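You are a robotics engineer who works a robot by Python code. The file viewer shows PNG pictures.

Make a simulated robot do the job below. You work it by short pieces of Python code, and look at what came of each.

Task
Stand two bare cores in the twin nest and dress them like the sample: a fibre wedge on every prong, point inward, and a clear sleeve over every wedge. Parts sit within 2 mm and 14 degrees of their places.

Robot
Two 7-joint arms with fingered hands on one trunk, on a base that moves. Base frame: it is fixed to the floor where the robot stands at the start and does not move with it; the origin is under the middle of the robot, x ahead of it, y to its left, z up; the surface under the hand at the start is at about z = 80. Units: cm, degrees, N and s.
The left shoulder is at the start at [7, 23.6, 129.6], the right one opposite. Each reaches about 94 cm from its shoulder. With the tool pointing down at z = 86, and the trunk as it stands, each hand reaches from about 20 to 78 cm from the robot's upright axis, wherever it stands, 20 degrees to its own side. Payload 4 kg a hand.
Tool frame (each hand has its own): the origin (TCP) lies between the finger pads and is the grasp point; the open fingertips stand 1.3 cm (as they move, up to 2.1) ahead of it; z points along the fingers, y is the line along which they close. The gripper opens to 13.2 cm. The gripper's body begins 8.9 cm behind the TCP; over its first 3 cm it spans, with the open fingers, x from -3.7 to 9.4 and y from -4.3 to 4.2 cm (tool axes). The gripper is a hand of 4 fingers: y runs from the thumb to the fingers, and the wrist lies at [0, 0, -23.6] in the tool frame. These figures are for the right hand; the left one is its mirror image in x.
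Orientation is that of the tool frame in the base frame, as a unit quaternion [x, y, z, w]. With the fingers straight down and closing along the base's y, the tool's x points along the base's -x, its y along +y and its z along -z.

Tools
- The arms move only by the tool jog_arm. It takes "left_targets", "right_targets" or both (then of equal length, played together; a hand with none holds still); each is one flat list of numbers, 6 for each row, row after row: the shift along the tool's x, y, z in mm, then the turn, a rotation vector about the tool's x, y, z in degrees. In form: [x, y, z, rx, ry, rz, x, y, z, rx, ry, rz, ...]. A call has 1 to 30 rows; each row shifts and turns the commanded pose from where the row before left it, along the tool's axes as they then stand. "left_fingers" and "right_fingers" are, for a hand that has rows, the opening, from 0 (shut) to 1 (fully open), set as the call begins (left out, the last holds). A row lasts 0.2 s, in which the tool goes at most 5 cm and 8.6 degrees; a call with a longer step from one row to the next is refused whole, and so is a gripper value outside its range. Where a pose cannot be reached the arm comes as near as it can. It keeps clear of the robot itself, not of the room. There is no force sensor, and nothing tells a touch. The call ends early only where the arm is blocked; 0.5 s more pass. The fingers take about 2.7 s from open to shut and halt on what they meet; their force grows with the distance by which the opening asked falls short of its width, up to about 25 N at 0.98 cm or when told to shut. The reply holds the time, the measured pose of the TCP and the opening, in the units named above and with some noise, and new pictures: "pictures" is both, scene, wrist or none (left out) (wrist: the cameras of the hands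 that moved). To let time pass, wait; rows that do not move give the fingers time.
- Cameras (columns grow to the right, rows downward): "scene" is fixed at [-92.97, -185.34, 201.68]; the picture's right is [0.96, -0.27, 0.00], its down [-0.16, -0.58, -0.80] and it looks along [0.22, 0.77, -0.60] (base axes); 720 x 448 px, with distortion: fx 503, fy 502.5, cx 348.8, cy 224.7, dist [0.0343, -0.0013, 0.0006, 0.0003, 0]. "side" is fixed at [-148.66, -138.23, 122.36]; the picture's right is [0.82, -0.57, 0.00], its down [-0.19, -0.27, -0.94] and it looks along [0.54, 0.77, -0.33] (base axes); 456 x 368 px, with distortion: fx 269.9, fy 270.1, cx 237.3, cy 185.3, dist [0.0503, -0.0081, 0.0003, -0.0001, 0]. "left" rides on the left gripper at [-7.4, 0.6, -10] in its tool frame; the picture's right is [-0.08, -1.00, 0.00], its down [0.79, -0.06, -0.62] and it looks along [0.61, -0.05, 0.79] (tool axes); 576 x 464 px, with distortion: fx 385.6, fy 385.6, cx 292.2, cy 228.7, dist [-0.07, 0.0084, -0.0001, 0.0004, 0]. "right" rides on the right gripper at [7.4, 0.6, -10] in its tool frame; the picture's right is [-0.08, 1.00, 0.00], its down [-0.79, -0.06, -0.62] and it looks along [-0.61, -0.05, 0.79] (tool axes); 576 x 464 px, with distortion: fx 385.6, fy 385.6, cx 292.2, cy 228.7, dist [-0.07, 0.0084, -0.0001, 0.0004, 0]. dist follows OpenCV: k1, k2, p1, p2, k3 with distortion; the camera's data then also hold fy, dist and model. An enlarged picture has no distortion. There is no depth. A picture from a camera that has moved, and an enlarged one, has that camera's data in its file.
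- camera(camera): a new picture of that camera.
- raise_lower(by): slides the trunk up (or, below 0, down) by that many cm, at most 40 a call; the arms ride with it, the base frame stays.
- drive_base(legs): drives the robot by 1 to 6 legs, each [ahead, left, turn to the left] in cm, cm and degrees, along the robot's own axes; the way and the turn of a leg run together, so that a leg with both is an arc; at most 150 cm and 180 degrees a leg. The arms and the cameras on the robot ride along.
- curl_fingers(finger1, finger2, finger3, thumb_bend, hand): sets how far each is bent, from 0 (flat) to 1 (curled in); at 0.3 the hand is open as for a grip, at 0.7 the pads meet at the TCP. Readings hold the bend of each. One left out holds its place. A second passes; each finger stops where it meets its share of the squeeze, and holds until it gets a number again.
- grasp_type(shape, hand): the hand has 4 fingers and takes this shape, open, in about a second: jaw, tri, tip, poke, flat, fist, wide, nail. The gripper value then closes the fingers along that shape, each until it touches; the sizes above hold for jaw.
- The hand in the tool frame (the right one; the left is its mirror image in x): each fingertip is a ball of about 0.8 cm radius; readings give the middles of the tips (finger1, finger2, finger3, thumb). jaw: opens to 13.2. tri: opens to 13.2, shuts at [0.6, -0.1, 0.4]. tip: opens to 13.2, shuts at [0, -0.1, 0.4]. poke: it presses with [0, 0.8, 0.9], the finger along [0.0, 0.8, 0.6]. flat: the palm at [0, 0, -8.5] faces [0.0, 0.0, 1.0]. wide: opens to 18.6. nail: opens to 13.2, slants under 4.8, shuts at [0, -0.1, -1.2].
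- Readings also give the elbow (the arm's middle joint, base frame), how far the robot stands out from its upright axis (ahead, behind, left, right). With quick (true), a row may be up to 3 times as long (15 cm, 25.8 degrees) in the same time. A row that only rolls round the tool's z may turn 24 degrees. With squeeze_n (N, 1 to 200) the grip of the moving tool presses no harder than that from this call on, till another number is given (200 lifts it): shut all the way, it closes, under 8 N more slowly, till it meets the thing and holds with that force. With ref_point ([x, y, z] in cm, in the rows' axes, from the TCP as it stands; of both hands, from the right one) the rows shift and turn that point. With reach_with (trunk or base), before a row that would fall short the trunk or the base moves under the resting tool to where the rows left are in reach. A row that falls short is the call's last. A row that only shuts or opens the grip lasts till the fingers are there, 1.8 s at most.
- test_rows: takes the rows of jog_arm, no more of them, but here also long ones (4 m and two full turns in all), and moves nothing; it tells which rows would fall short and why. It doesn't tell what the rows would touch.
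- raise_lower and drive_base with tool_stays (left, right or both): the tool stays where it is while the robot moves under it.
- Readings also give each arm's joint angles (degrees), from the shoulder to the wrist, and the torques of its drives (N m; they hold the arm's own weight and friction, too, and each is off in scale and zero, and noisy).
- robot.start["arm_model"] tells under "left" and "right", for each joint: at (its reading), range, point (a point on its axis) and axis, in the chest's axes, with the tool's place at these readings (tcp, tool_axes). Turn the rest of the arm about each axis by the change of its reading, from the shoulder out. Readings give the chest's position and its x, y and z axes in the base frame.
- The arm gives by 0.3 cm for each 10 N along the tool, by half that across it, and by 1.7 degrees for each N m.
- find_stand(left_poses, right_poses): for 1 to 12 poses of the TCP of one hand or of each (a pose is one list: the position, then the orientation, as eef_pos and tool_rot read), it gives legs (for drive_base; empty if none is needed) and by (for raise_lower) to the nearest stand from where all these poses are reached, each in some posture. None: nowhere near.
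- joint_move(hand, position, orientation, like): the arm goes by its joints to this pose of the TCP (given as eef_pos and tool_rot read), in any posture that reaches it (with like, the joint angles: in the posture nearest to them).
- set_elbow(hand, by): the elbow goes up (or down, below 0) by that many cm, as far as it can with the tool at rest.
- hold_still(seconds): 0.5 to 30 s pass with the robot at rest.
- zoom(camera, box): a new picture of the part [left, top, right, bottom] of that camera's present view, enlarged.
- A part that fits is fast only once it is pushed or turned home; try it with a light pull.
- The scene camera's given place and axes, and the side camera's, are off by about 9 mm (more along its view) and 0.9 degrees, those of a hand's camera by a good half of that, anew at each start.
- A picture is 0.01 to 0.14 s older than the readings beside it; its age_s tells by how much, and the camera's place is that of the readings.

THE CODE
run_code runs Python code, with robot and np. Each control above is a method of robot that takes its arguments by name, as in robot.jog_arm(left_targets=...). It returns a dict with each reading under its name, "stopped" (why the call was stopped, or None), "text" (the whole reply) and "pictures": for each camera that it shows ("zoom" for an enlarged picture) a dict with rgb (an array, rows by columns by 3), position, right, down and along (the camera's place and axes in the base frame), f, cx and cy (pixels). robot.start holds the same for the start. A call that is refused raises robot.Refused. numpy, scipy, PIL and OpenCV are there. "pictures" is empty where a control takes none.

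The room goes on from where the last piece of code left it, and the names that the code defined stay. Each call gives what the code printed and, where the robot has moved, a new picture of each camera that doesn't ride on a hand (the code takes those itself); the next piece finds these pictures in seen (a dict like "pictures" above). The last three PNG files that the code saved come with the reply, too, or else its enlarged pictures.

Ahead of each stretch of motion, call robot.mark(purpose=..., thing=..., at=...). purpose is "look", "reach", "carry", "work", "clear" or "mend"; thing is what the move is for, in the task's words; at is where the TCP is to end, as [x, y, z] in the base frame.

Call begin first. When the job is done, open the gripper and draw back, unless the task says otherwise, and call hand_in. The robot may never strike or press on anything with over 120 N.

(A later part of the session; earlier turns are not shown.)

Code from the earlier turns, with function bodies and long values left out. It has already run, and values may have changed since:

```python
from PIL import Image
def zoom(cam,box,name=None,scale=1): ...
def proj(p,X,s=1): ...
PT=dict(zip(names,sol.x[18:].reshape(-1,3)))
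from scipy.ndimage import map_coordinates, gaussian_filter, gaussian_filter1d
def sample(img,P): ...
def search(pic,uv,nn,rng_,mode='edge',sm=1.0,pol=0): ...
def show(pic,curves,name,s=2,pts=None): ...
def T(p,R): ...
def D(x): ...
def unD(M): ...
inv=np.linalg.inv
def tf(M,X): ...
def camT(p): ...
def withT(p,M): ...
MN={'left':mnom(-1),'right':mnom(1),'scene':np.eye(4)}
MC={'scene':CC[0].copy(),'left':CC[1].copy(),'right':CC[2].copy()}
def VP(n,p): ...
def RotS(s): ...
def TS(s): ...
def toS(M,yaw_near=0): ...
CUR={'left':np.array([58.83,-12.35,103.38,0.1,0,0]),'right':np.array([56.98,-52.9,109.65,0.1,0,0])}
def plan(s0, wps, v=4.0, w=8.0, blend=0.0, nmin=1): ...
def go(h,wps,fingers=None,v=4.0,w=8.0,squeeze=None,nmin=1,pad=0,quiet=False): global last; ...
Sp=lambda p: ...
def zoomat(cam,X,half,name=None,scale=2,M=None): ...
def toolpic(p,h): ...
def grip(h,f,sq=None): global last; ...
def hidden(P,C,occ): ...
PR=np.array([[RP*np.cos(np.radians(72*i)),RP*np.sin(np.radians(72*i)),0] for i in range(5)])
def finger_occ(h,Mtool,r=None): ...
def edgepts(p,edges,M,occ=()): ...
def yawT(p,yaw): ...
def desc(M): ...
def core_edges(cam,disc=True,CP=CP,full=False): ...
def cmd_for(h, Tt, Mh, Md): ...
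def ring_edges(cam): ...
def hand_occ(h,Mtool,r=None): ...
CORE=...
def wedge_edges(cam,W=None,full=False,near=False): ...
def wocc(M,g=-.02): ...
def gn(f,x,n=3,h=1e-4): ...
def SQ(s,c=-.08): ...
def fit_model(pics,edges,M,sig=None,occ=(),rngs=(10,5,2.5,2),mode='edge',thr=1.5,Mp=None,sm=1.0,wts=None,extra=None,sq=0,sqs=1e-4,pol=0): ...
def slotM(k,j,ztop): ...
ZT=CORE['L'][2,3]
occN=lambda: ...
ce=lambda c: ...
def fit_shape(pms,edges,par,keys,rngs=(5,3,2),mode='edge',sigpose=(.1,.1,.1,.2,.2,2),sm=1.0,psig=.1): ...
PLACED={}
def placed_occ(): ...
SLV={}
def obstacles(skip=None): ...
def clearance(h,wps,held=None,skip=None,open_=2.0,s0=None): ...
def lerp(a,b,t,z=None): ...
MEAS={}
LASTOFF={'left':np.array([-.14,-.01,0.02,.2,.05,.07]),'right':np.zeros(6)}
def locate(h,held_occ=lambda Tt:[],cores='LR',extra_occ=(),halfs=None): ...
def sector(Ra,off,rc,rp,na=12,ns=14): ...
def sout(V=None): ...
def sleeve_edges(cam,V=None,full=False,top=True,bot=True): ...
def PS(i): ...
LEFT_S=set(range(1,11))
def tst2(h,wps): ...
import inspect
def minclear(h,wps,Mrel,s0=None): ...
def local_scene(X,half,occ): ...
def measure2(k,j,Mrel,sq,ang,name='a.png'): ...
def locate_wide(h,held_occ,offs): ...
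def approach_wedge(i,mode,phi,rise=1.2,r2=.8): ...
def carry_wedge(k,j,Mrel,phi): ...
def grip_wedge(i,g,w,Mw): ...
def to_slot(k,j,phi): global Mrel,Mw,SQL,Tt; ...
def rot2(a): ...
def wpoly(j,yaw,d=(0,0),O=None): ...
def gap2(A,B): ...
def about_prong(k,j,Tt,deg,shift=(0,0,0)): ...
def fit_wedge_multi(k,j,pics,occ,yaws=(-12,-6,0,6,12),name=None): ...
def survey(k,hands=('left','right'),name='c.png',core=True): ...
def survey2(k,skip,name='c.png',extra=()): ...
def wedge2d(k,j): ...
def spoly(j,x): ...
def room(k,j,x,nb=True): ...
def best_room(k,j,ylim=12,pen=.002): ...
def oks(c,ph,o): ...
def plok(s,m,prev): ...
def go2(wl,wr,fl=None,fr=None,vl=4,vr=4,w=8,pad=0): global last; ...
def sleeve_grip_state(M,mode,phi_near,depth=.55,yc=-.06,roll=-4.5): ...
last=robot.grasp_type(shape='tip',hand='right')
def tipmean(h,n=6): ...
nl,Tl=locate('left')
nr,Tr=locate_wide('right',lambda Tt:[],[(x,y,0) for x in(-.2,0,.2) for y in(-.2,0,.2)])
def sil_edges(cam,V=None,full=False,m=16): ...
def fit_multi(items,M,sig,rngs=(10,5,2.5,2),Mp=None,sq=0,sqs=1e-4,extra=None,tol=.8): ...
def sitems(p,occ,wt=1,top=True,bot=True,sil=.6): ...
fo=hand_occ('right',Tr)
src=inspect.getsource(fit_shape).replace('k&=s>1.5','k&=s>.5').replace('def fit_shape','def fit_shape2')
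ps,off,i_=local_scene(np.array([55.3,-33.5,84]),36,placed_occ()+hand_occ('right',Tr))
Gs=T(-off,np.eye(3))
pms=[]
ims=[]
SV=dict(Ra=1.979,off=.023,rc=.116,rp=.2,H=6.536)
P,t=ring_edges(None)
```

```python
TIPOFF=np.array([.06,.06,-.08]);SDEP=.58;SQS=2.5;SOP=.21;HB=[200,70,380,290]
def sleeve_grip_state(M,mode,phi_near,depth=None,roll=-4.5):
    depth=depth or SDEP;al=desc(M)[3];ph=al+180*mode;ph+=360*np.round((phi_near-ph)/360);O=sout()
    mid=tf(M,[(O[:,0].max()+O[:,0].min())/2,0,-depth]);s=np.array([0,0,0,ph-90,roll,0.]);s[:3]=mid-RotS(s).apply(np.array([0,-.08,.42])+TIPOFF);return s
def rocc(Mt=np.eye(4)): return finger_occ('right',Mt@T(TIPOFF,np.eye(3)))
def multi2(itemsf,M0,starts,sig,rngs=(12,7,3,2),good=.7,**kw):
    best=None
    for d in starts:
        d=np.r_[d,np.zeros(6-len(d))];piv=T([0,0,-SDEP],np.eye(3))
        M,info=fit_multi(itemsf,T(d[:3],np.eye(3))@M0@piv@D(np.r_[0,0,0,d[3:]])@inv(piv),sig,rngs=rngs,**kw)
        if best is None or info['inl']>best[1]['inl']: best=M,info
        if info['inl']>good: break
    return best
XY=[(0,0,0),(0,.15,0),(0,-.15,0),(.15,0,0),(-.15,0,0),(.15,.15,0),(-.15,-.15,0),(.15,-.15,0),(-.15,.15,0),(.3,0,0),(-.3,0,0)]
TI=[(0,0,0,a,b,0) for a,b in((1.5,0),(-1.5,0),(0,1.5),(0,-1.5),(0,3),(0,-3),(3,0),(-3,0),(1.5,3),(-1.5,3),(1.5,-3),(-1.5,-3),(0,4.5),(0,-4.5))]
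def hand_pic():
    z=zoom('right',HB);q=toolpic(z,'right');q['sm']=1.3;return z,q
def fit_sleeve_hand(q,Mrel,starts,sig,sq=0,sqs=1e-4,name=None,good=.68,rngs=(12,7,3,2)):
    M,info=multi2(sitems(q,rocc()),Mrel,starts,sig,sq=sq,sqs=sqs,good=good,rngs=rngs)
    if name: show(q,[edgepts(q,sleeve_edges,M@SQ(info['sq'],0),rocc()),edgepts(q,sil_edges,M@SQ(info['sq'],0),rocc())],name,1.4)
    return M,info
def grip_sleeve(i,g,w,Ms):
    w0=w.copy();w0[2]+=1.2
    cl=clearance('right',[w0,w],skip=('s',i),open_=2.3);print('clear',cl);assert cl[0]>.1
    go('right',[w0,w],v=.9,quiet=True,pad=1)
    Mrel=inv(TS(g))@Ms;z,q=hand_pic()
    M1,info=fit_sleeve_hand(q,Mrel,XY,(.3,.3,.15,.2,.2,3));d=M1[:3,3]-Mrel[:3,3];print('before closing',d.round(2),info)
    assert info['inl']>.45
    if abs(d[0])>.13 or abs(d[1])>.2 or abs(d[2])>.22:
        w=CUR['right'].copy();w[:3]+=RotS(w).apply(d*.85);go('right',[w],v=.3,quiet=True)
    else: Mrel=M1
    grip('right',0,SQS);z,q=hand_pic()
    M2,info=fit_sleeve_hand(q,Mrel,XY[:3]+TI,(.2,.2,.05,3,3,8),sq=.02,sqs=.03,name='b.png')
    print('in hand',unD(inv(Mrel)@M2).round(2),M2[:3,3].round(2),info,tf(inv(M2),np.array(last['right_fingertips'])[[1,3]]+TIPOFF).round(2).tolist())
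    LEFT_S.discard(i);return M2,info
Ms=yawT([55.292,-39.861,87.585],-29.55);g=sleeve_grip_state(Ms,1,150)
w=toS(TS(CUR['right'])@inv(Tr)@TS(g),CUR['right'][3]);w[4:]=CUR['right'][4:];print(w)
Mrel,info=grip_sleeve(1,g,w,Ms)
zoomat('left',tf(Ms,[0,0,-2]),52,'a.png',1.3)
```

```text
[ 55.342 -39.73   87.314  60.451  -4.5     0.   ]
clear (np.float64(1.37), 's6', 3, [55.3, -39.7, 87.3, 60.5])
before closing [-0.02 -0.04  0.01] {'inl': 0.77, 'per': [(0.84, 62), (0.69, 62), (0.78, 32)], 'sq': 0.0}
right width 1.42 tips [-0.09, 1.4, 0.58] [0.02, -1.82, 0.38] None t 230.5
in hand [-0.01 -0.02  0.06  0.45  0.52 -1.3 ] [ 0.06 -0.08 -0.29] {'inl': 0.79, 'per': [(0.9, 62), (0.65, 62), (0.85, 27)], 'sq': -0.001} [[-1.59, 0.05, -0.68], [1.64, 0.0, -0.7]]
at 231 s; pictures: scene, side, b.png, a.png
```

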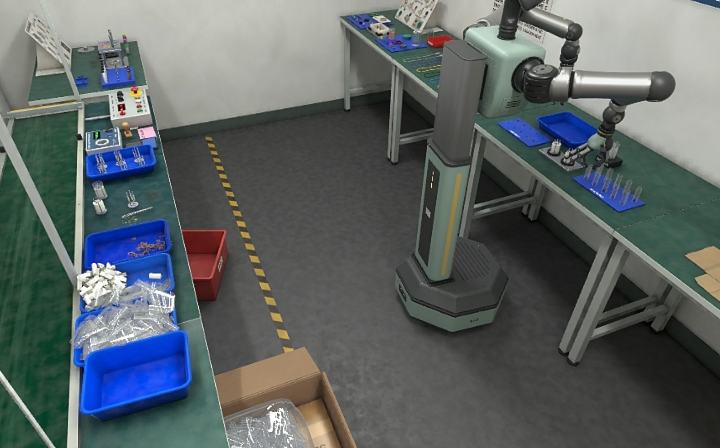

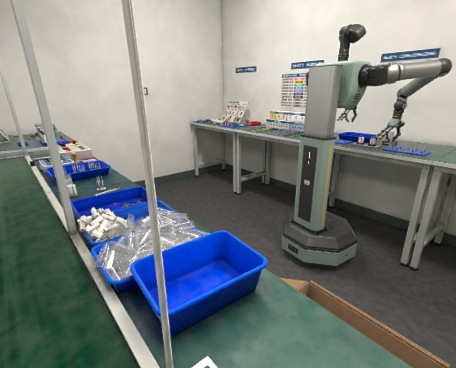

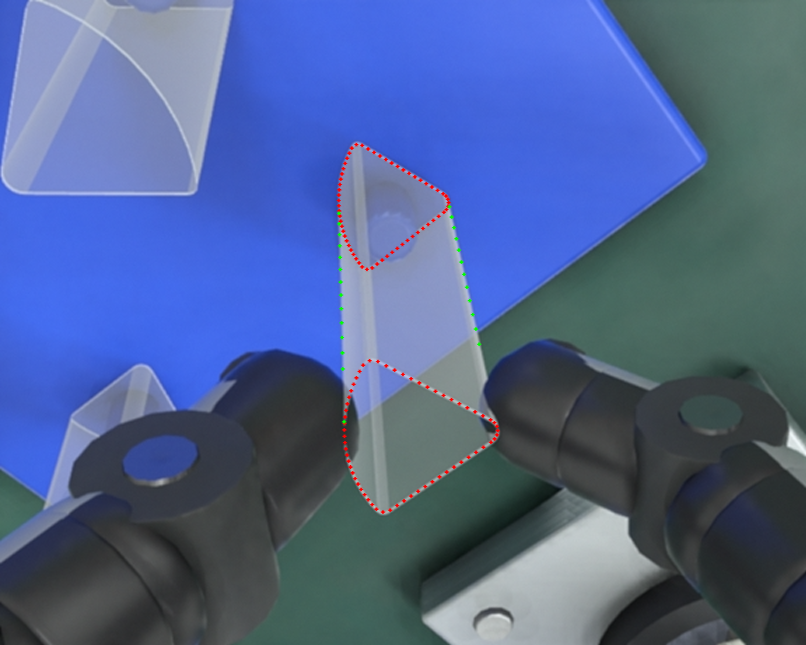

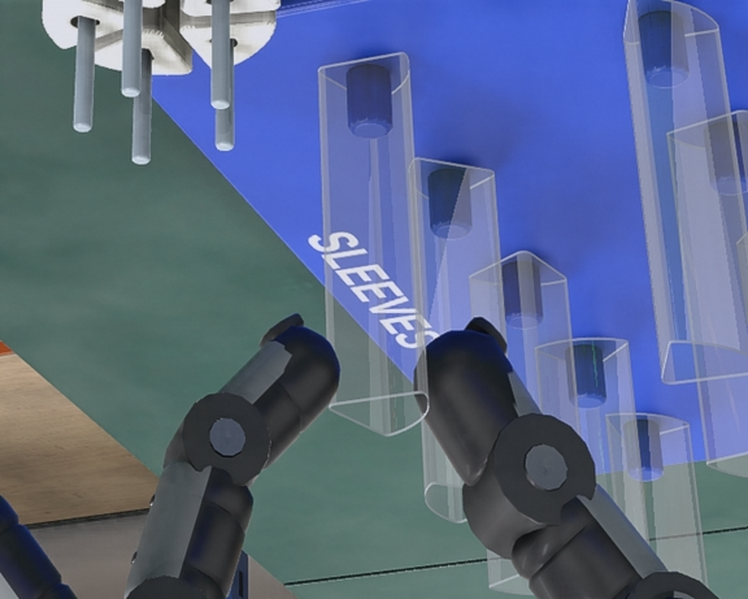

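```python
ZWT=ZT-1.7;ZS=ZT+.35;OFFR=np.array([-.05,-.05,0,0,.15,0]);SH=SV['H']
def sleeve_goal(k,j,x,zfoot,lean=(0,0)):
    """foot at slot offset x=(dx,dy,yaw), height zfoot"""
    return slotM(k,j,zfoot)@T([x[0],x[1],0],np.eye(3))@D(np.r_[0,0,0,-lean[1],lean[0],0])@yawT([0,0,SH],x[2])
def foot(k,j,M):
    Rr=inv(slotM(k,j,ZWT))@M;d=desc(Rr);return np.r_[tf(Rr,[0,0,-SH]),d[3:]]
def held_clear(wps,Mrel,s0=None,skip=None):
    ss=plan(CUR['right'] if s0 is None else s0,wps,.4,2);O=sout()[::4];Pw=np.vstack([np.c_[O,np.full(len(O),z)] for z in(0,-2,-4,-SH)]);best=(9,)
    for s in ss:
        P=tf(TS(s)@Mrel,Pw)
        for c,r,zt,nm in obstacles(skip):
            d=np.hypot(np.maximum(np.linalg.norm(P[:,:2]-c,axis=1)-r,0),np.maximum(P[:,2]-zt,0)).min()
            if d<best[0]: best=(round(d,2),nm,s.round(1).tolist())
    return best
def carry_sleeve(k,j,Mrel,phi,x,zf):
    tg=toS(sleeve_goal(k,j,x,zf)@inv(Mrel),phi-90)-OFFR
    a=CUR['right'].copy();z0=a[2];a[2]+=1.9;ztop=z0+(89.9-81.05)
    for f1,z1,f2 in((.12,z0+5.5,.5),(.06,z0+6,.3),(.02,z0+7,.15),(0,z0+7.3,.12)):
        b=lerp(a,tg,f1,z1);c=lerp(a,tg,f2,ztop);d=lerp(a,tg,.93,max(tg[2]+.6,ztop-.3));d[3:]=tg[3:];wps=[a,b,c,d,tg]
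        cl=held_clear(wps[1:-1],Mrel,s0=a)
        if cl[0]>.8: break
    c2=clearance('right',wps[1:],s0=a,open_=1.7);t=tst2('right',wps);print('clear',cl,c2,t);assert cl[0]>.5 and c2[0]>.2 and t.startswith('every')
    robot.mark(purpose='carry',thing='clear sleeve',at=[float(tg[0]),float(tg[1]),float(ZT+1.9)])
    go('right',wps,v=[.8,2,2.8,2.8,1],pad=1);LASTOFF['right']=OFFR.copy()
def loc(h,extra=()):
    n,Tt=locate(h,extra_occ=extra)
    if MEAS['loc'+h]<.45:
        n,Tt=locate_wide(h,lambda Tt:list(extra),[(0,0,0)]+[(x,y,0) for x in(-.2,0,.2) for y in(-.2,0,.2) if x or y]);n,Tt=locate(h,extra_occ=extra)
    return n,Tt
def measure_sleeve(k,j,Mrel,wide=False,name='a.png'):
    z,q=hand_pic()
    Mr,info=fit_sleeve_hand(q,Mrel,[(0,0,0)]+(TI if wide else TI[:4])+[(0,0,-.15),(0,0,-.35)],(.08,.08,.05,2,2,3),good=.62,rngs=(9,5,3,2))
    nr,Tt=loc('right');ro=hand_occ('right',Tt@T(TIPOFF,np.eye(3)));nl,Tl=loc('left',ro)
    M=Tt@Mr;f=foot(k,j,M);print('  hand  ',f.round(2),info['per'])
    p1=VP(nr,z);p1['sm']=1.3;p2=VP(nl,zoomat('left',tf(M,[0,0,-SH/2-.8]),56));p2['sm']=1.;p2['rs']=.7
    oc=ro+placed_occ()+occN()
    M_,i_=fit_multi(sitems(p1,oc)+sitems(p2,oc),M,[.1,.1,.15,2,2,3],rngs=(8,5,3,2));f2=foot(k,j,M_);print('  stereo',f2.round(2),i_['per'])
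    if i_['inl']>.35: M=M_;f=f2
    print('  slip',unD(inv(Mrel)@inv(Tt)@M).round(2),'room',np.round(room(k,j,[f[0],f[1],f[3]]),3))
    ims=[show(p,[edgepts(p,sleeve_edges,M,oc),edgepts(p,wedge_edges,PLACED[(k,j)],ro+[wocc(W_) for q_,W_ in PLACED.items() if q_!=(k,j)])],None,1.4)[:640] for p in(p1,p2)]
    Image.fromarray(np.hstack(ims)).save(name);MEAS.update(pics=(p1,p2),ro=ro,inl=i_['inl'])
    return Tt,M,f
XB,m=best_room('R',0);print(XB,m)
carry_sleeve('R',0,Mrel,202,XB,ZT+.6)
Tt,Ms,f=measure_sleeve('R',0,Mrel,True)
```

```text
[-0.065 -0.008  5.301] [np.float64(0.09117584097253939), np.float64(0.11142411403189967), np.float64(0.09117540170769164)]
clear (np.float64(1.07), 'coreR', [56.1, -27.3, 95.9, 118.6, -4.1, 0.6]) (np.float64(2.51), 's2', 1, [55.3, -39.6, 89.4, 60.9]) every row is in reach
right cmd [ 56.14 -26.32  95.04 118.55  -4.06   0.58] read-cmd [-0.03  0.1   0.03 -0.2   0.14  0.02] w 1.4 j [110.1, 15.5, -120.4, 109.6, -62.9, 13.3, -27.1] t 234.5
R149 fit 0.33 167 tool-cmd [-0.08  0.   -0.09 -0.26  0.16  0.03]
R150 {'med': 0.21, 'inl': 0.52, 'n': 292, 'per': [0.51, 0.54], 'sq': 0.0} [-0.06 -0.02  0.   -0.18  0.2   0.17] [0.48, 0.17, 0.16, 0.24, 0.52, 0.47, 0.47, 0.24, 0.18]
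R151 fit 0.33 172 tool-cmd [-0.07  0.   -0.07 -0.27  0.14  0.09]
L152 fit 0.56 437 tool-cmd [-0.15  0.17 -0.03  0.12 -0.15 -0.03]
  hand   [-0.12 -0.11  2.25  4.73  0.6   1.04] [(0.45, 62), (0.32, 62), (0.85, 27)]
  stereo [-0.11 -0.05  2.28  4.45  0.51  0.38] [(0.45, 62), (0.19, 62), (0.15, 27), (0.57, 30), (0.82, 62), (0.79, 24)]
  slip [ 0.01 -0.06  0.05 -0.25  0.53 -0.58] room [0.045 0.056 0.095]
at 235 s; pictures: scene, side, a.png
```

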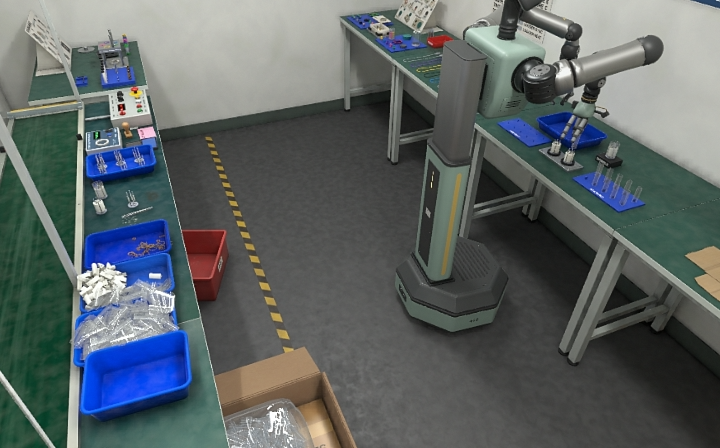

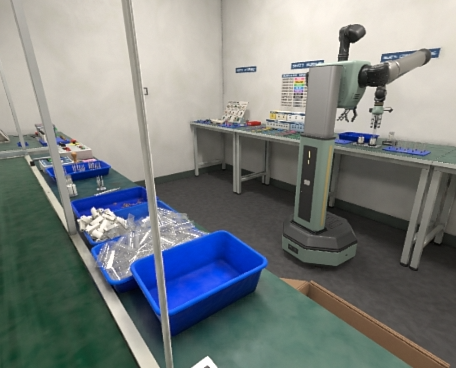

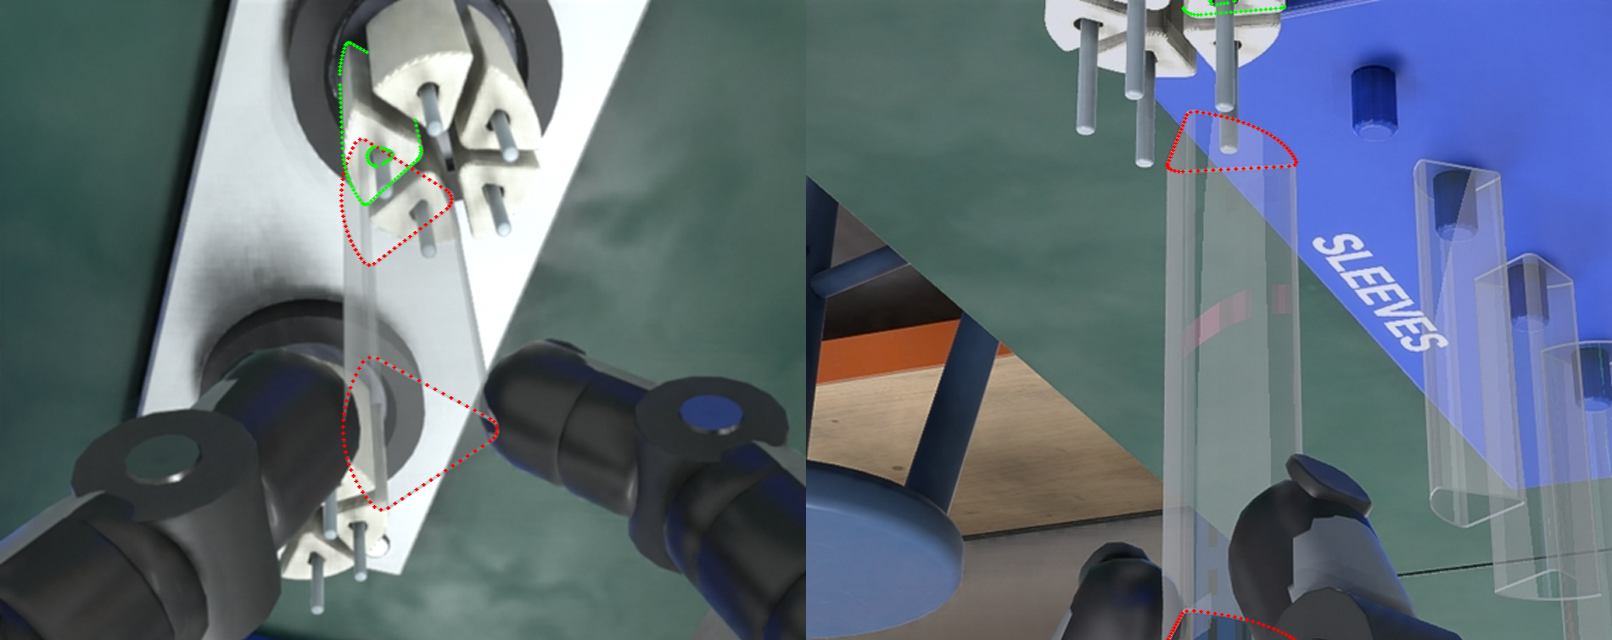

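```python
def stack_edges(k):
    def E(cam):
        P,t=core_edges(tf(inv(CORE[k]),cam),False);kk=P[:,2]>-1.6;P=tf(CORE[k],P[kk]);t=t[kk]@CORE[k][:3,:3].T
        kk=~hidden(P,cam,placed_occ());Ps=[P[kk]];Ts=[t[kk]];pr=[('cap',tf(CORE[k],c),tf(CORE[k],c+[0,0,-1.55]),.17) for c in PR]
        for q,M in PLACED.items():
            if q[0]!=k: continue
            P,t=wedge_edges(tf(inv(M),cam));P=tf(M,P);t=t@M[:3,:3].T;kk=~hidden(P,cam,pr+[wocc(W_) for q_,W_ in PLACED.items() if q_!=q]);Ps.append(P[kk]);Ts.append(t[kk])
        return np.vstack(Ps),np.vstack(Ts)
    return E
def align(ps_,k,occ,sig=.08,rngs=(7,4,2)):
    """shift the camera of these pictures so that core k's tips and wedges fit"""
    c=CORE[k][:3,3]+[0,0,-1.7];M0=T(c,np.eye(3));E0=stack_edges(k);cache={}
    def E(cl):
        key=tuple(np.round(cl,0))
        if key not in cache: P,t=E0(cl+c);cache[key]=(P-c,t)
        return cache[key]
    M,info=fit_multi([(p,E,'edge',1.,1,occ) for p in ps_],M0,[sig,sig,sig,.1,.1,.2],rngs=rngs);G=M0@inv(M);out=[]
    for p in ps_:
        q=withT(p,G@camT(p))
        for key in('sm','rs'):
            if key in p: q[key]=p[key]
        out.append(q)
    return out,(M[:3,3]-c).round(3),info
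ro=MEAS['ro'];nr,Tt=loc('right');nl,Tl=loc('left',ro)
pR=VP(nr,zoomat('right',CORE['R'][:3,3]+[0,0,-2],60));pR['sm']=1.4
pL=VP(nl,zoomat('left',CORE['R'][:3,3]+[0,0,-2.4],48));pL['sm']=1.
for it in range(2):
    (pR,),o1,i1=align([pR],'R',ro);(pL,),o2,i2=align([pL],'R',ro);print(o1,i1,o2,i2)
    Mc,ic=fit_model([pR,pL],ce,CORE['R'],sig=[.05,.05,.002,.01,.01,1],occ=ro+placed_occ(),rngs=(5,3,2));print('core',(desc(Mc)-desc(CORE['R'])).round(3),ic['per'])
    for j in range(5):
        y0=desc(inv(slotM('R',j,ZT))@PLACED[('R',j)])[3];M,d,info=fit_wedge_multi('R',j,[pR,pL],ro,yaws=(y0,))
        if info['inl']>.5: PLACED[('R',j)]=M
E=stack_edges('R')
Image.fromarray(np.hstack([show(p,[edgepts(p,E,np.eye(4),ro)],None,1.5)[:680] for p in(pR,pL)])).save('a.png')
```

```text
R153 fit 0.33 168 tool-cmd [-0.08  0.01 -0.09 -0.27  0.15  0.03]
R154 {'med': 0.22, 'inl': 0.51, 'n': 289, 'per': [0.49, 0.54], 'sq': 0.0} [-0.06 -0.02  0.01 -0.17  0.2   0.18] [0.44, 0.17, 0.13, 0.26, 0.51, 0.49, 0.49, 0.21, 0.18]
R155 fit 0.34 174 tool-cmd [-0.08  0.01 -0.09 -0.26  0.15  0.04]
L156 fit 0.58 440 tool-cmd [-0.13  0.18 -0.01  0.08 -0.13 -0.05]
[-0.052  0.044 -0.126] {'inl': 0.45, 'per': [(0.45, 482)], 'sq': -0.0} [-0.009 -0.084  0.002] {'inl': 0.6, 'per': [(0.6, 490)], 'sq': -0.0}
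core [ 0.007  0.003 -0.002 -0.178  0.    -0.   ] [0.47, 0.7]
('R', 0) [ 0.    0.04 -1.7   8.04 -0.2  -0.05] [0.61, 0.59] 129
('R', 1) [-0.   -0.03 -1.7   5.39  0.04  0.09] [0.5, 0.51] 102
('R', 2) [ 0.02 -0.03 -1.7  -3.25  0.08 -0.1 ] [0.5, 0.75] 78
('R', 3) [-0.04 -0.02 -1.69 -0.17 -0.09 -0.06] [0.74, 0.76] 78
('R', 4) [-0.01 -0.02 -1.7   2.55 -0.14 -0.04] [0.69, 0.58] 92
[ 0.008 -0.007  0.028] {'inl': 0.54, 'per': [(0.54, 484)], 'sq': -0.0} [ 0.003  0.006 -0.002] {'inl': 0.66, 'per': [(0.66, 489)], 'sq': 0.0}
core [ 0.006  0.    -0.001 -0.126 -0.001 -0.001] [0.44, 0.78]
('R', 0) [ 0.    0.03 -1.7   7.93 -0.26 -0.04] [0.51, 0.61] 121
('R', 1) [ 0.   -0.03 -1.7   5.83  0.01  0.1 ] [0.38, 0.62] 98
('R', 2) [ 0.02 -0.03 -1.69 -3.06  0.1  -0.05] [0.52, 0.82] 87
('R', 3) [-0.04 -0.02 -1.68 -0.27 -0.06 -0.14] [0.7, 0.76] 74
('R', 4) [-0.01 -0.03 -1.7   2.68 -0.14 -0.09] [0.55, 0.63] 83
at 235 s; pictures: a.png
```

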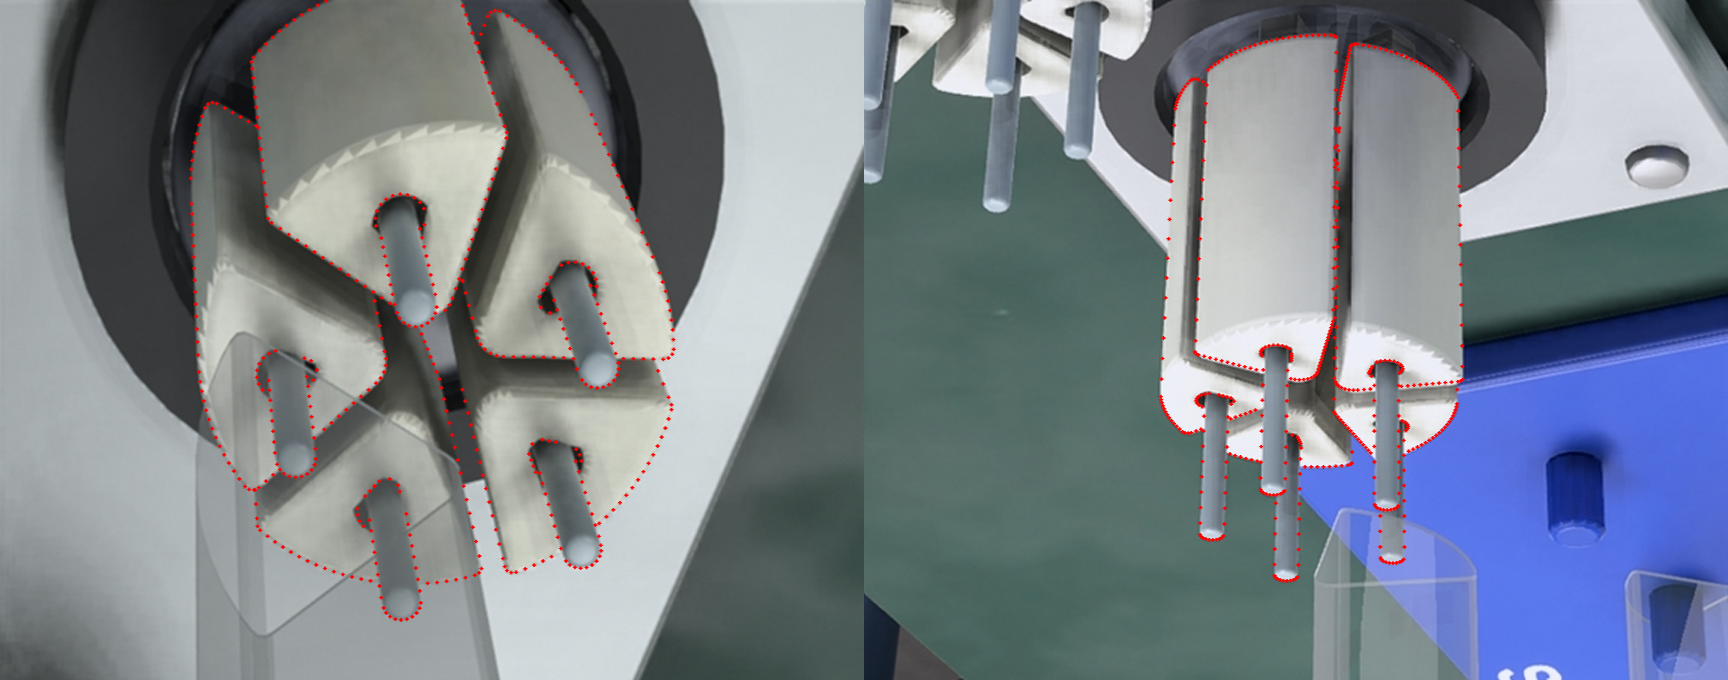

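```python
src=inspect.getsource(search).replace("    s2=s*np.exp","    if mode=='aridge': s=np.abs(s)\n    s2=s*np.exp");exec(src)
def sitems(p,occ,wt=1,top=True,bot=True,sil=.6,mode='aridge'):
    o=[]
    if top: o.append((p,lambda c:sleeve_edges(c,bot=False),mode,.4,wt,occ))
    if bot: o.append((p,lambda c:sleeve_edges(c,top=False),mode,.4,wt,occ))
    if sil: o.append((p,sil_edges,'edge',.8,wt*sil,occ))
    return o
def view_of(h,Tt,z):
    p=withT(z,Tt@MN[h]@D(MC[h]));p['sm']=1.3 if h=='right' else 1.;return p
def aligned(h,k,occ,zs,wide=False):
    """tool pose and pictures of hand h, tied to core k"""
    T0=TS(CUR[h]+LASTOFF[h]);best=None
    st=[(0,0,0)]+([(x,y,0) for x in(-.15,0,.15) for y in(-.15,0,.15) if x or y])
    for o in st:
        Tt=T(o,np.eye(3))@T0;ps_=[view_of(h,Tt,z) for z in zs];out,o_,info=align(ps_[:1],k,occ,sig=.1,rngs=(12,7,4,2))
        if best is None or info['inl']>best[0]: best=info['inl'],camT(out[0])@inv(camT(ps_[0]))@Tt
        if info['inl']>(.47 if h=='right' else .55): break
    inl,Tt=best;o=toS(Tt,CUR[h][3])-CUR[h]
    if inl>.3: LASTOFF[h]=o
    MEAS['al'+h]=inl;return Tt,[view_of(h,Tt,z) for z in zs]
def measure_sleeve(k,j,Mrel,wide=False,name='a.png',rew=True):
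    z,q=hand_pic()
    Mr,info=fit_sleeve_hand(q,Mrel,[(0,0,0)]+(TI if wide else TI[:4])+[(0,0,-.15),(0,0,-.35)],(.08,.08,.05,2,2,3),good=.6,rngs=(9,5,3,2))
    T0=TS(CUR['right']+LASTOFF['right']);ro=hand_occ('right',T0@T(TIPOFF,np.eye(3)));M=T0@Mr;ft=tf(M,[0,0,-SH]);c=CORE[k][:3,3]+[0,0,-2.2]
    zr=zoomat('right',.65*c+.35*ft,62);zl=zoomat('left',.7*c+.3*ft,48);zl2=zoomat('left',tf(M,[0,0,-SH/2]),54)
    Tt,(pr,p1)=aligned('right',k,ro,[zr,z]);ro=hand_occ('right',Tt@T(TIPOFF,np.eye(3)));Tl,(pl,p2)=aligned('left',k,ro,[zl,zl2])
    M=Tt@Mr;f=foot(k,j,M);print('  hand  ',f.round(2),info['per'],'al',MEAS['alright'],MEAS['alleft'],LASTOFF['right'].round(2))
    oc=ro+placed_occ()+occN();pl['rs']=p2['rs']=.7
    M_,i_=fit_multi(sitems(p1,oc,bot=False)+sitems(pr,oc,top=False,sil=0)+sitems(p2,oc,bot=False)+sitems(pl,oc,top=False,sil=0),M,[.1,.1,.15,2,2,3],rngs=(8,5,3,2));f2=foot(k,j,M_);print('  stereo',f2.round(2),i_['per'])
    if i_['inl']>.35: M=M_;f=f2
    print('  slip',unD(inv(Mrel)@inv(Tt)@M).round(2),'room',np.round(room(k,j,[f[0],f[1],f[3]]),3))
    ims=[show(p,[edgepts(p,sleeve_edges,M,oc)[::2]],None,1.4)[:640] for p in(pr,pl)]
    Image.fromarray(np.hstack(ims)).save(name);MEAS.update(pics=(pr,pl),pics2=(p1,p2),ro=ro,inl=i_['inl'])
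    return Tt,M,f
Tt,Ms,f=measure_sleeve('R',0,Mrel,True)
```

```text
hand   [-0.12 -0.05  2.3   4.67  0.48  0.48] [(0.77, 62), (0.58, 62), (0.74, 27)] al 0.56 0.67 [-0.06 -0.02  0.01 -0.25  0.29  0.2 ]
  stereo [-0.13 -0.04  2.27  4.38  0.59  0.52] [(0.74, 62), (0.74, 27), (0.66, 62), (0.25, 55), (0.79, 24), (0.87, 62)]
  slip [ 0.01 -0.01 -0.04 -0.28  0.78 -0.68] room [0.039 0.056 0.074]
at 235 s; pictures: a.png
```

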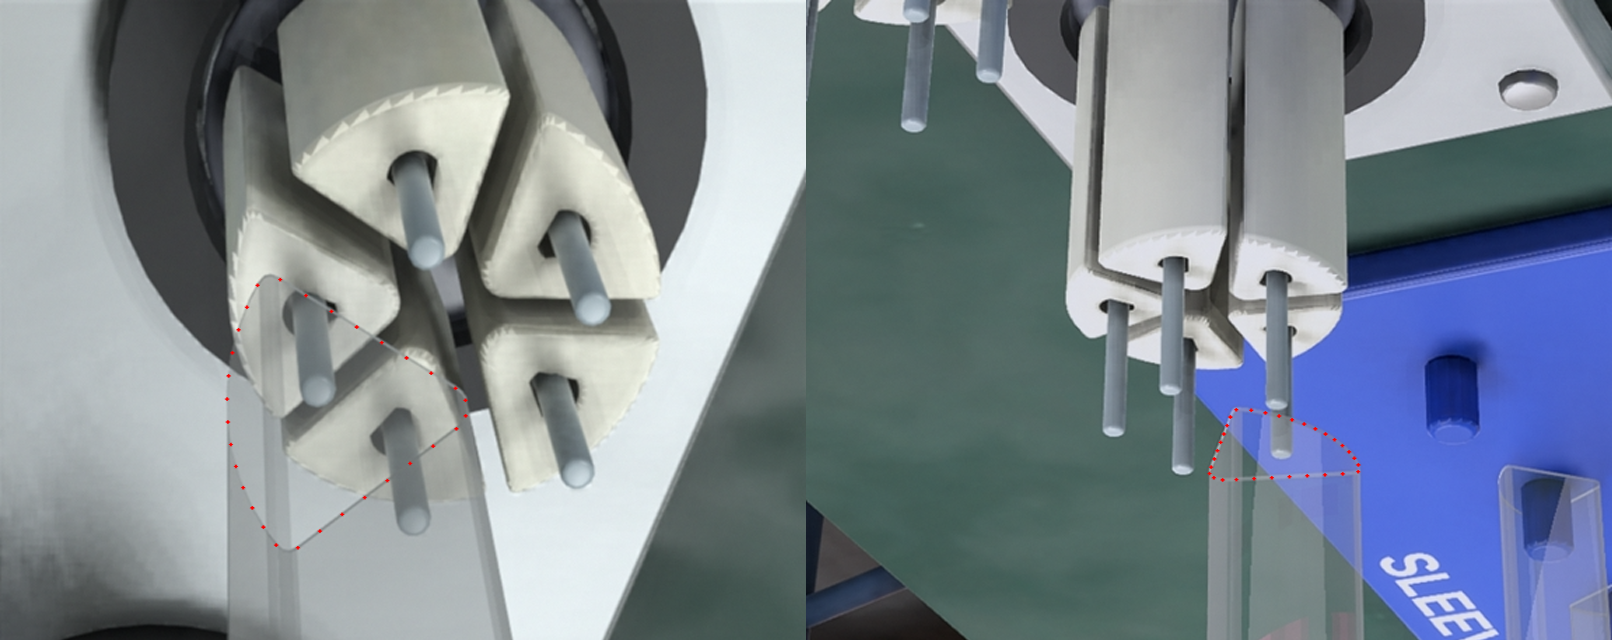

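```python
def move_foot(k,j,Tt,Ms,x,zf,rot=True,gain=1.):
    if rot: w=cmd_for('right',Tt,Ms,sleeve_goal(k,j,x,ZWT+zf))
    else:
        w=CUR['right'].copy();f=foot(k,j,Ms);w[:3]+=slotM(k,j,0)[:3,:3]@np.r_[(np.array(x[:2])-f[:2])*gain,zf-f[2]]
    return w
XB,m=best_room('R',0);print(XB,m)
Mrel=inv(Tt)@Ms
w=move_foot('R',0,Tt,Ms,XB,.3);w0=w.copy();w0[2]+=1.0
go('right',[w0,w],v=.45,pad=1)
Tt,Ms,f=measure_sleeve('R',0,Mrel)
```

```text
[-0.02   0.027  5.833] [np.float64(0.09731494791754089), np.float64(0.15901314183819937), np.float64(0.09724456187379688)]
right cmd [ 56.16 -26.3   93.07 120.01  -3.41   0.12] read-cmd [-0.06 -0.02 -0.   -0.07 -0.23 -0.  ] w 1.4 j [107.9, 15.3, -121.6, 108.8, -61.4, 11.0, -29.4] t 236.0
  hand   [-0.04 -0.32  0.37  6.52  0.1   1.59] [(0.53, 62), (0.39, 62), (0.85, 27)] al 0.52 0.67 [-0.02 -0.14  0.01 -0.02 -0.04  0.21]
  stereo [-0.06 -0.33  0.33  5.97  0.26  1.9 ] [(0.48, 62), (0.62, 26), (0.31, 48), (0.45, 62), (0.0, 23), (0.24, 58)]
  slip [ 0.   -0.02  0.02 -1.86  0.13 -0.08] room [-0.178 -0.169  0.339]
at 236 s; pictures: scene, side, a.png
```

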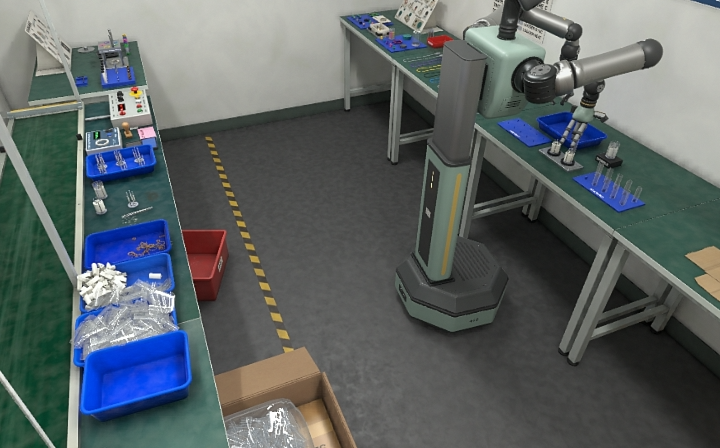

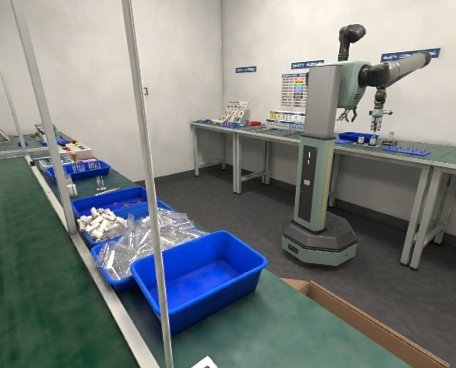

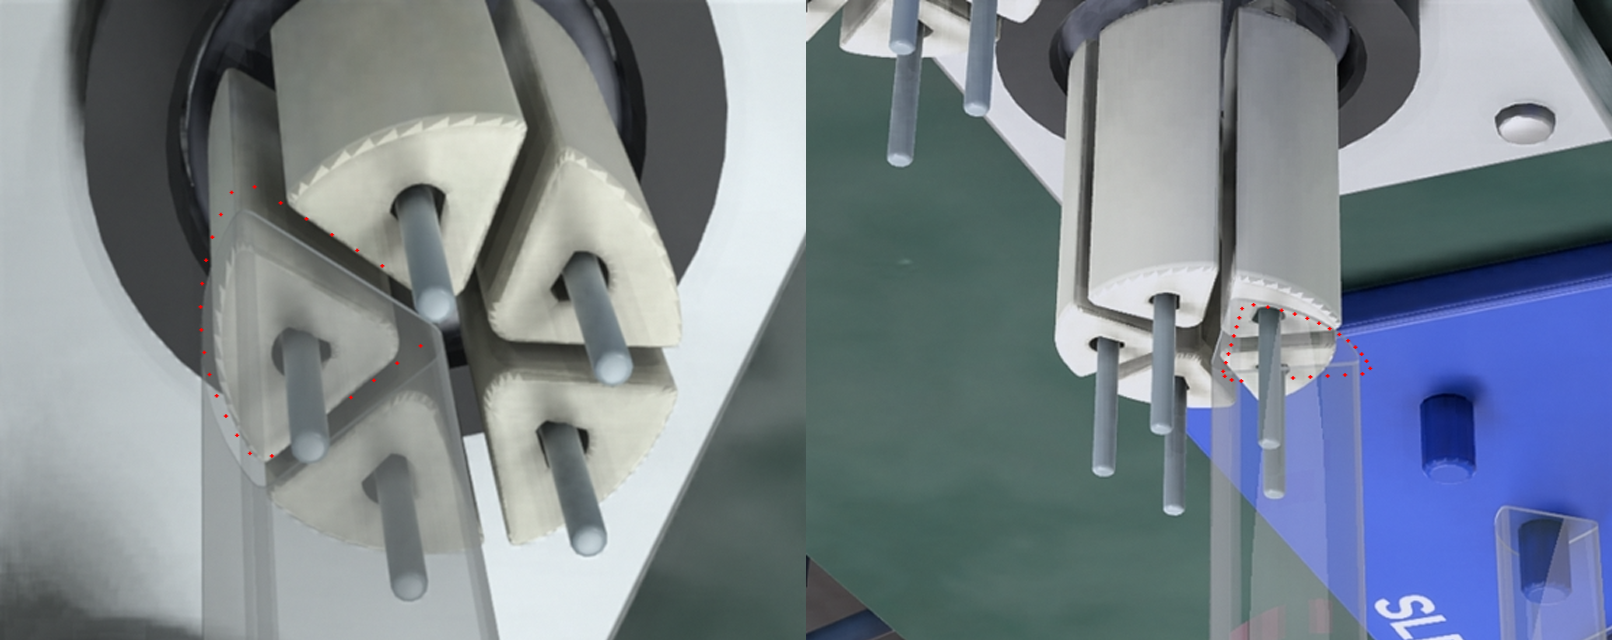

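```python
def search(pic,uv,nn,rng_,mode='edge',sm=1.0,pol=0):
    img=pic.setdefault('_f',pic['rgb'].astype(np.float32));mg=3 if mode!='line' else 5
    d=np.arange(-rng_-mg,rng_+mg+.01,.5);tt=np.c_[-nn[:,1],nn[:,0]];ks=(-2,-1,0,1,2) if mode!='line' else (-4,-3,-2,-1,0,1,2,3,4)
    prof=sum(sample(img,uv[:,None]+tt[:,None]*k+nn[:,None]*d[None,:,None]) for k in ks)/len(ks)
    if mode=='edge':
        G=gaussian_filter1d(prof,sm*2,axis=1,order=1)*2;s=np.linalg.norm(G,axis=2)/1.73 if pol==0 else pol*G.mean(2)
    elif mode=='line':
        I=gaussian_filter1d(prof.mean(2),1.2,axis=1);o=int(round(sm*4.6));a=I-np.roll(I,o,1);b=I-np.roll(I,-o,1)
        gate=np.maximum(np.minimum(a,b),np.minimum(-a,-b));R2=np.abs(gaussian_filter1d(prof.mean(2),sm*2,axis=1,order=2))*4
        s=np.minimum(R2,np.maximum(maximum_filter1d(gate,3,axis=1),0)*.6+R2*.05)
    else:
        s=-gaussian_filter1d(prof.mean(2),sm*2,axis=1,order=2)*4
        if mode=='aridge': s=np.abs(s)
    s2=s*np.exp(-.5*(d/(rng_*1.0))**2);s2[:,np.abs(d)>rng_]=-1e9
    i=s2.argmax(1);r=np.arange(len(uv));u=R2 if mode=='line' else s
    if mode=='line':
        for _ in range(2): i=i+np.argmax(np.c_[u[r,i-1],u[r,i],u[r,i+1]],1)-1
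    a,b,c=u[r,i-1],u[r,i],u[r,i+1];ok=(b>=a)&(b>=c)
    off=d[i]+.5*np.clip(.5*(a-c)/(a-2*b+c-1e-9),-1,1)
    H,W_=img.shape[:2];ok&=(uv[:,0]>3)&(uv[:,0]<W_-4)&(uv[:,1]>3)&(uv[:,1]<H-4)
    return uv+nn*off[:,None],np.where(ok,s[r,i],0)
from scipy.ndimage import maximum_filter1d
def sitems(p,occ,wt=1,top=True,bot=True,sil=.6,mode='line'):
    o=[]
    if top: o.append((p,lambda c:sleeve_edges(c,bot=False),mode,.45,wt,occ))
    if bot: o.append((p,lambda c:sleeve_edges(c,top=False),mode,.45,wt,occ))
    if sil: o.append((p,sil_edges,'edge',.8,wt*sil,occ))
    return o
def measure_sleeve(k,j,Mrel,wide=False,name='a.png'):
    z=zoom('right',[230,150,350,270]);T0=TS(CUR['right']+LASTOFF['right']);ro=hand_occ('right',T0@T(TIPOFF,np.eye(3)));M=T0@Mrel;ft=tf(M,[0,0,-SH]);c=CORE[k][:3,3]+[0,0,-2.2]
    zr=zoomat('right',.65*c+.35*(ft if ft[2]>ZWT else c),62);zl=zoomat('left',.7*c+.3*ft,48);zl2=zoomat('left',tf(M,[0,0,-SH/2+.5]),54)
    Tt,(pr,p1)=aligned('right',k,ro,[zr,z]);ro=hand_occ('right',Tt@T(TIPOFF,np.eye(3)));Tl,(pl,p2)=aligned('left',k,ro,[zl,zl2])
    oc=ro+placed_occ()+occN();pl['rs']=p2['rs']=.7
    items=sitems(p1,oc,bot=False,sil=0)+sitems(pr,oc,top=False)+sitems(p2,oc,bot=False)+sitems(pl,oc,top=False,sil=0);M0=Tt@Mrel;res=[];piv=T([0,0,-.68],np.eye(3))
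    for n,d in enumerate([(0,0,0,0,0,0)]+(TI if wide else TI[:4])+[(0,0,-.15,0,0,0),(0,0,-.35,0,0,0),(0,0,-.6,0,0,0)]):
        M,info=fit_multi(items,M0@piv@D(np.array(d,float))@inv(piv),[.06,.06,.08,1.5,1.5,2],rngs=(8,5,3,2));res.append((info['inl']+(.04 if n==0 else 0),M,info))
        if info['inl']>(.55 if n==0 else .62): break
    _,M,info=max(res,key=lambda r:r[0]);f=foot(k,j,M)
    print('  foot',f.round(2),info['inl'],[p[0] for p in info['per']],'al',MEAS['alright'],MEAS['alleft'],'tries',len(res))
    print('  slip',unD(inv(Mrel)@inv(Tt)@M).round(2),'room',np.round(room(k,j,[f[0],f[1],f[3]]),3),'off',LASTOFF['right'].round(2))
    ims=[show(p,[edgepts(p,sleeve_edges,M,oc)[::2]],None,1.4)[:640] for p in(pr,pl)]
    Image.fromarray(np.hstack(ims)).save(name);MEAS.update(pics=(pr,pl),pics2=(p1,p2),ro=ro,inl=info['inl'])
    return Tt,M,f
Tt,Ms,f=measure_sleeve('R',0,Mrel)
```

```text
foot [-0.06 -0.12  0.33  6.03  0.29  0.17] 0.57 [0.82, 0.54, 0.41, 0.45, 0.83, 0.4] al 0.54 0.68 tries 1
  slip [-0.   -0.01  0.03 -0.08 -0.03 -0.03] room [0.022 0.01  0.172] off [-0.02 -0.13  0.01 -0.02 -0.05  0.25]
at 236 s; pictures: a.png
```

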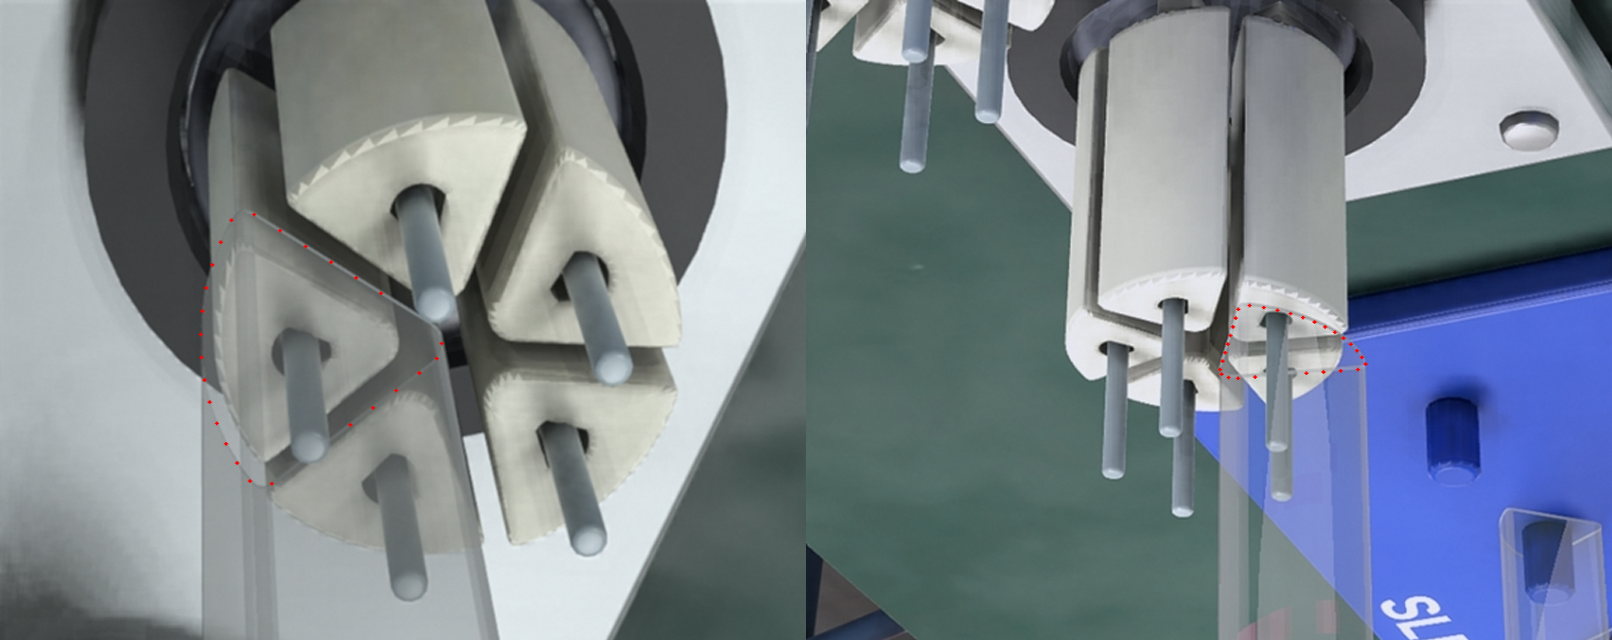

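```python
Mrel=inv(Tt)@Ms
w=move_foot('R',0,Tt,Ms,XB,.18,rot=False,gain=.85)
go('right',[w],v=.3,pad=1)
Tt,Ms,f=measure_sleeve('R',0,Mrel)
```

```text
right cmd [ 56.15 -26.17  92.92 120.01  -3.41   0.12] read-cmd [-0.02 -0.1  -0.   -0.07 -0.23 -0.  ] w 1.4 j [107.8, 15.1, -121.6, 108.6, -61.3, 11.0, -29.3] t 236.7
  foot [-0.   -0.01  0.24  6.08  0.27  0.15] 0.54 [0.84, 0.51, 0.55, 0.15, 0.83, 0.55] al 0.54 0.68 tries 8
  slip [ 0.   -0.    0.01  0.01 -0.    0.08] room [0.06  0.135 0.135] off [ 0.01 -0.14  0.07 -0.04 -0.03  0.24]
at 237 s; pictures: scene, side, a.png
```

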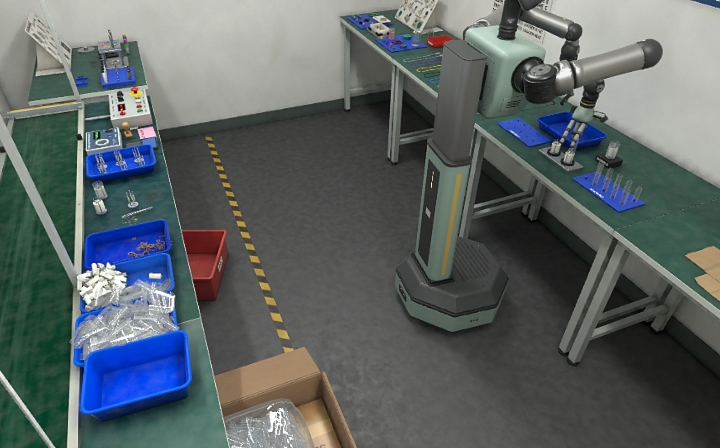

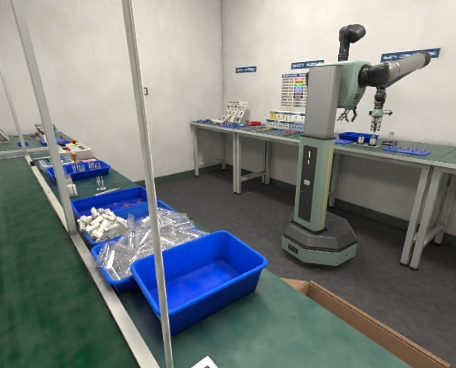

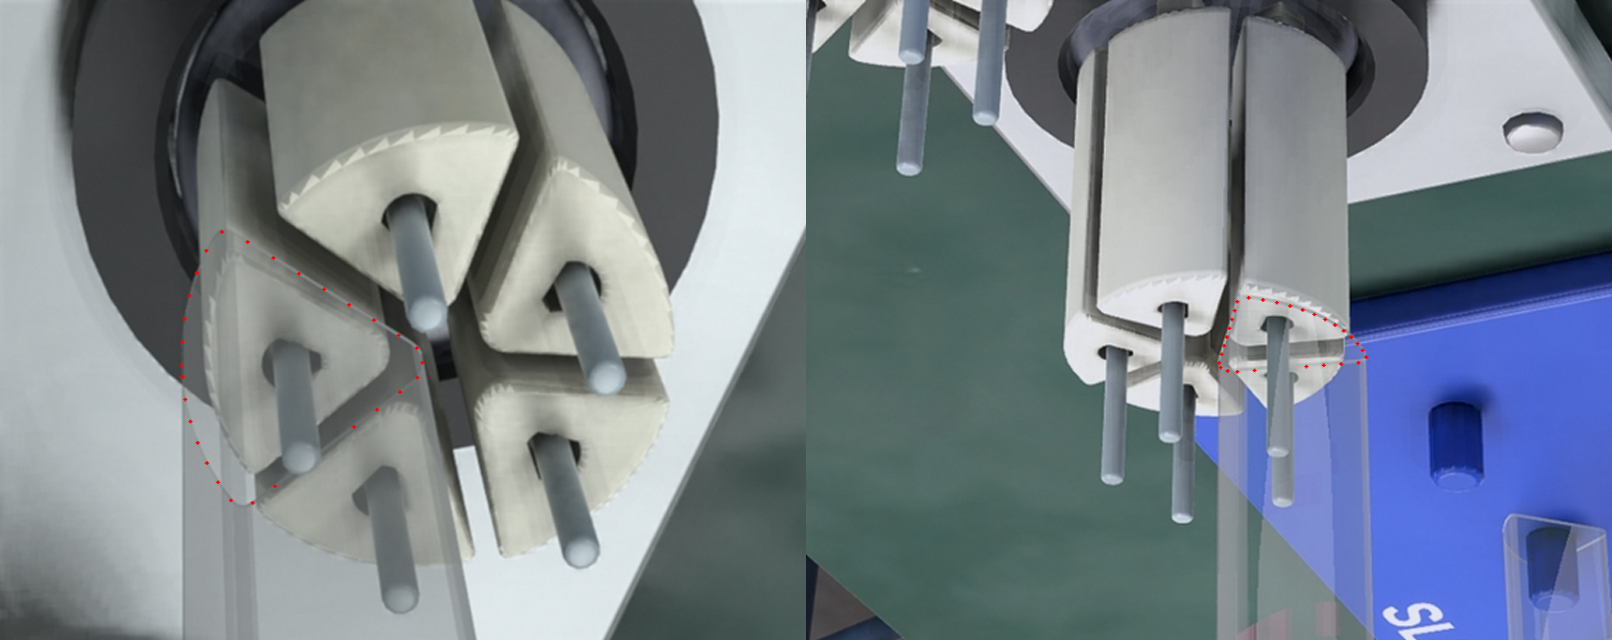

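```python
Mrel=inv(Tt)@Ms
w=move_foot('R',0,Tt,Ms,XB,-.5,rot=False,gain=.8);w0=w.copy();w0[2]=CUR['right'][2]-.15
go('right',[w0,w],v=.2,pad=1)
Tt,Ms,f=measure_sleeve('R',0,Mrel)
```

```text
right cmd [ 56.12 -26.15  92.18 120.01  -3.41   0.12] read-cmd [ 0.01 -0.01  0.04 -0.07 -0.23 -0.  ] w 1.39 j [107.0, 14.9, -122.0, 108.2, -61.0, 10.3, -29.5] t 238.0
  foot [-0.02  0.04 -0.31  3.93  0.86 -0.71] 0.27 [0.44, 0.32, 0.05, 0.09, 0.39, 0.27] al 0.48 0.65 tries 8
  slip [ 0.03 -0.09  0.12  0.77  0.42 -2.23] room [0.081 0.181 0.078] off [ 0.03 -0.13  0.13  0.04 -0.11  0.1 ]
at 238 s; pictures: scene, side, a.png
```

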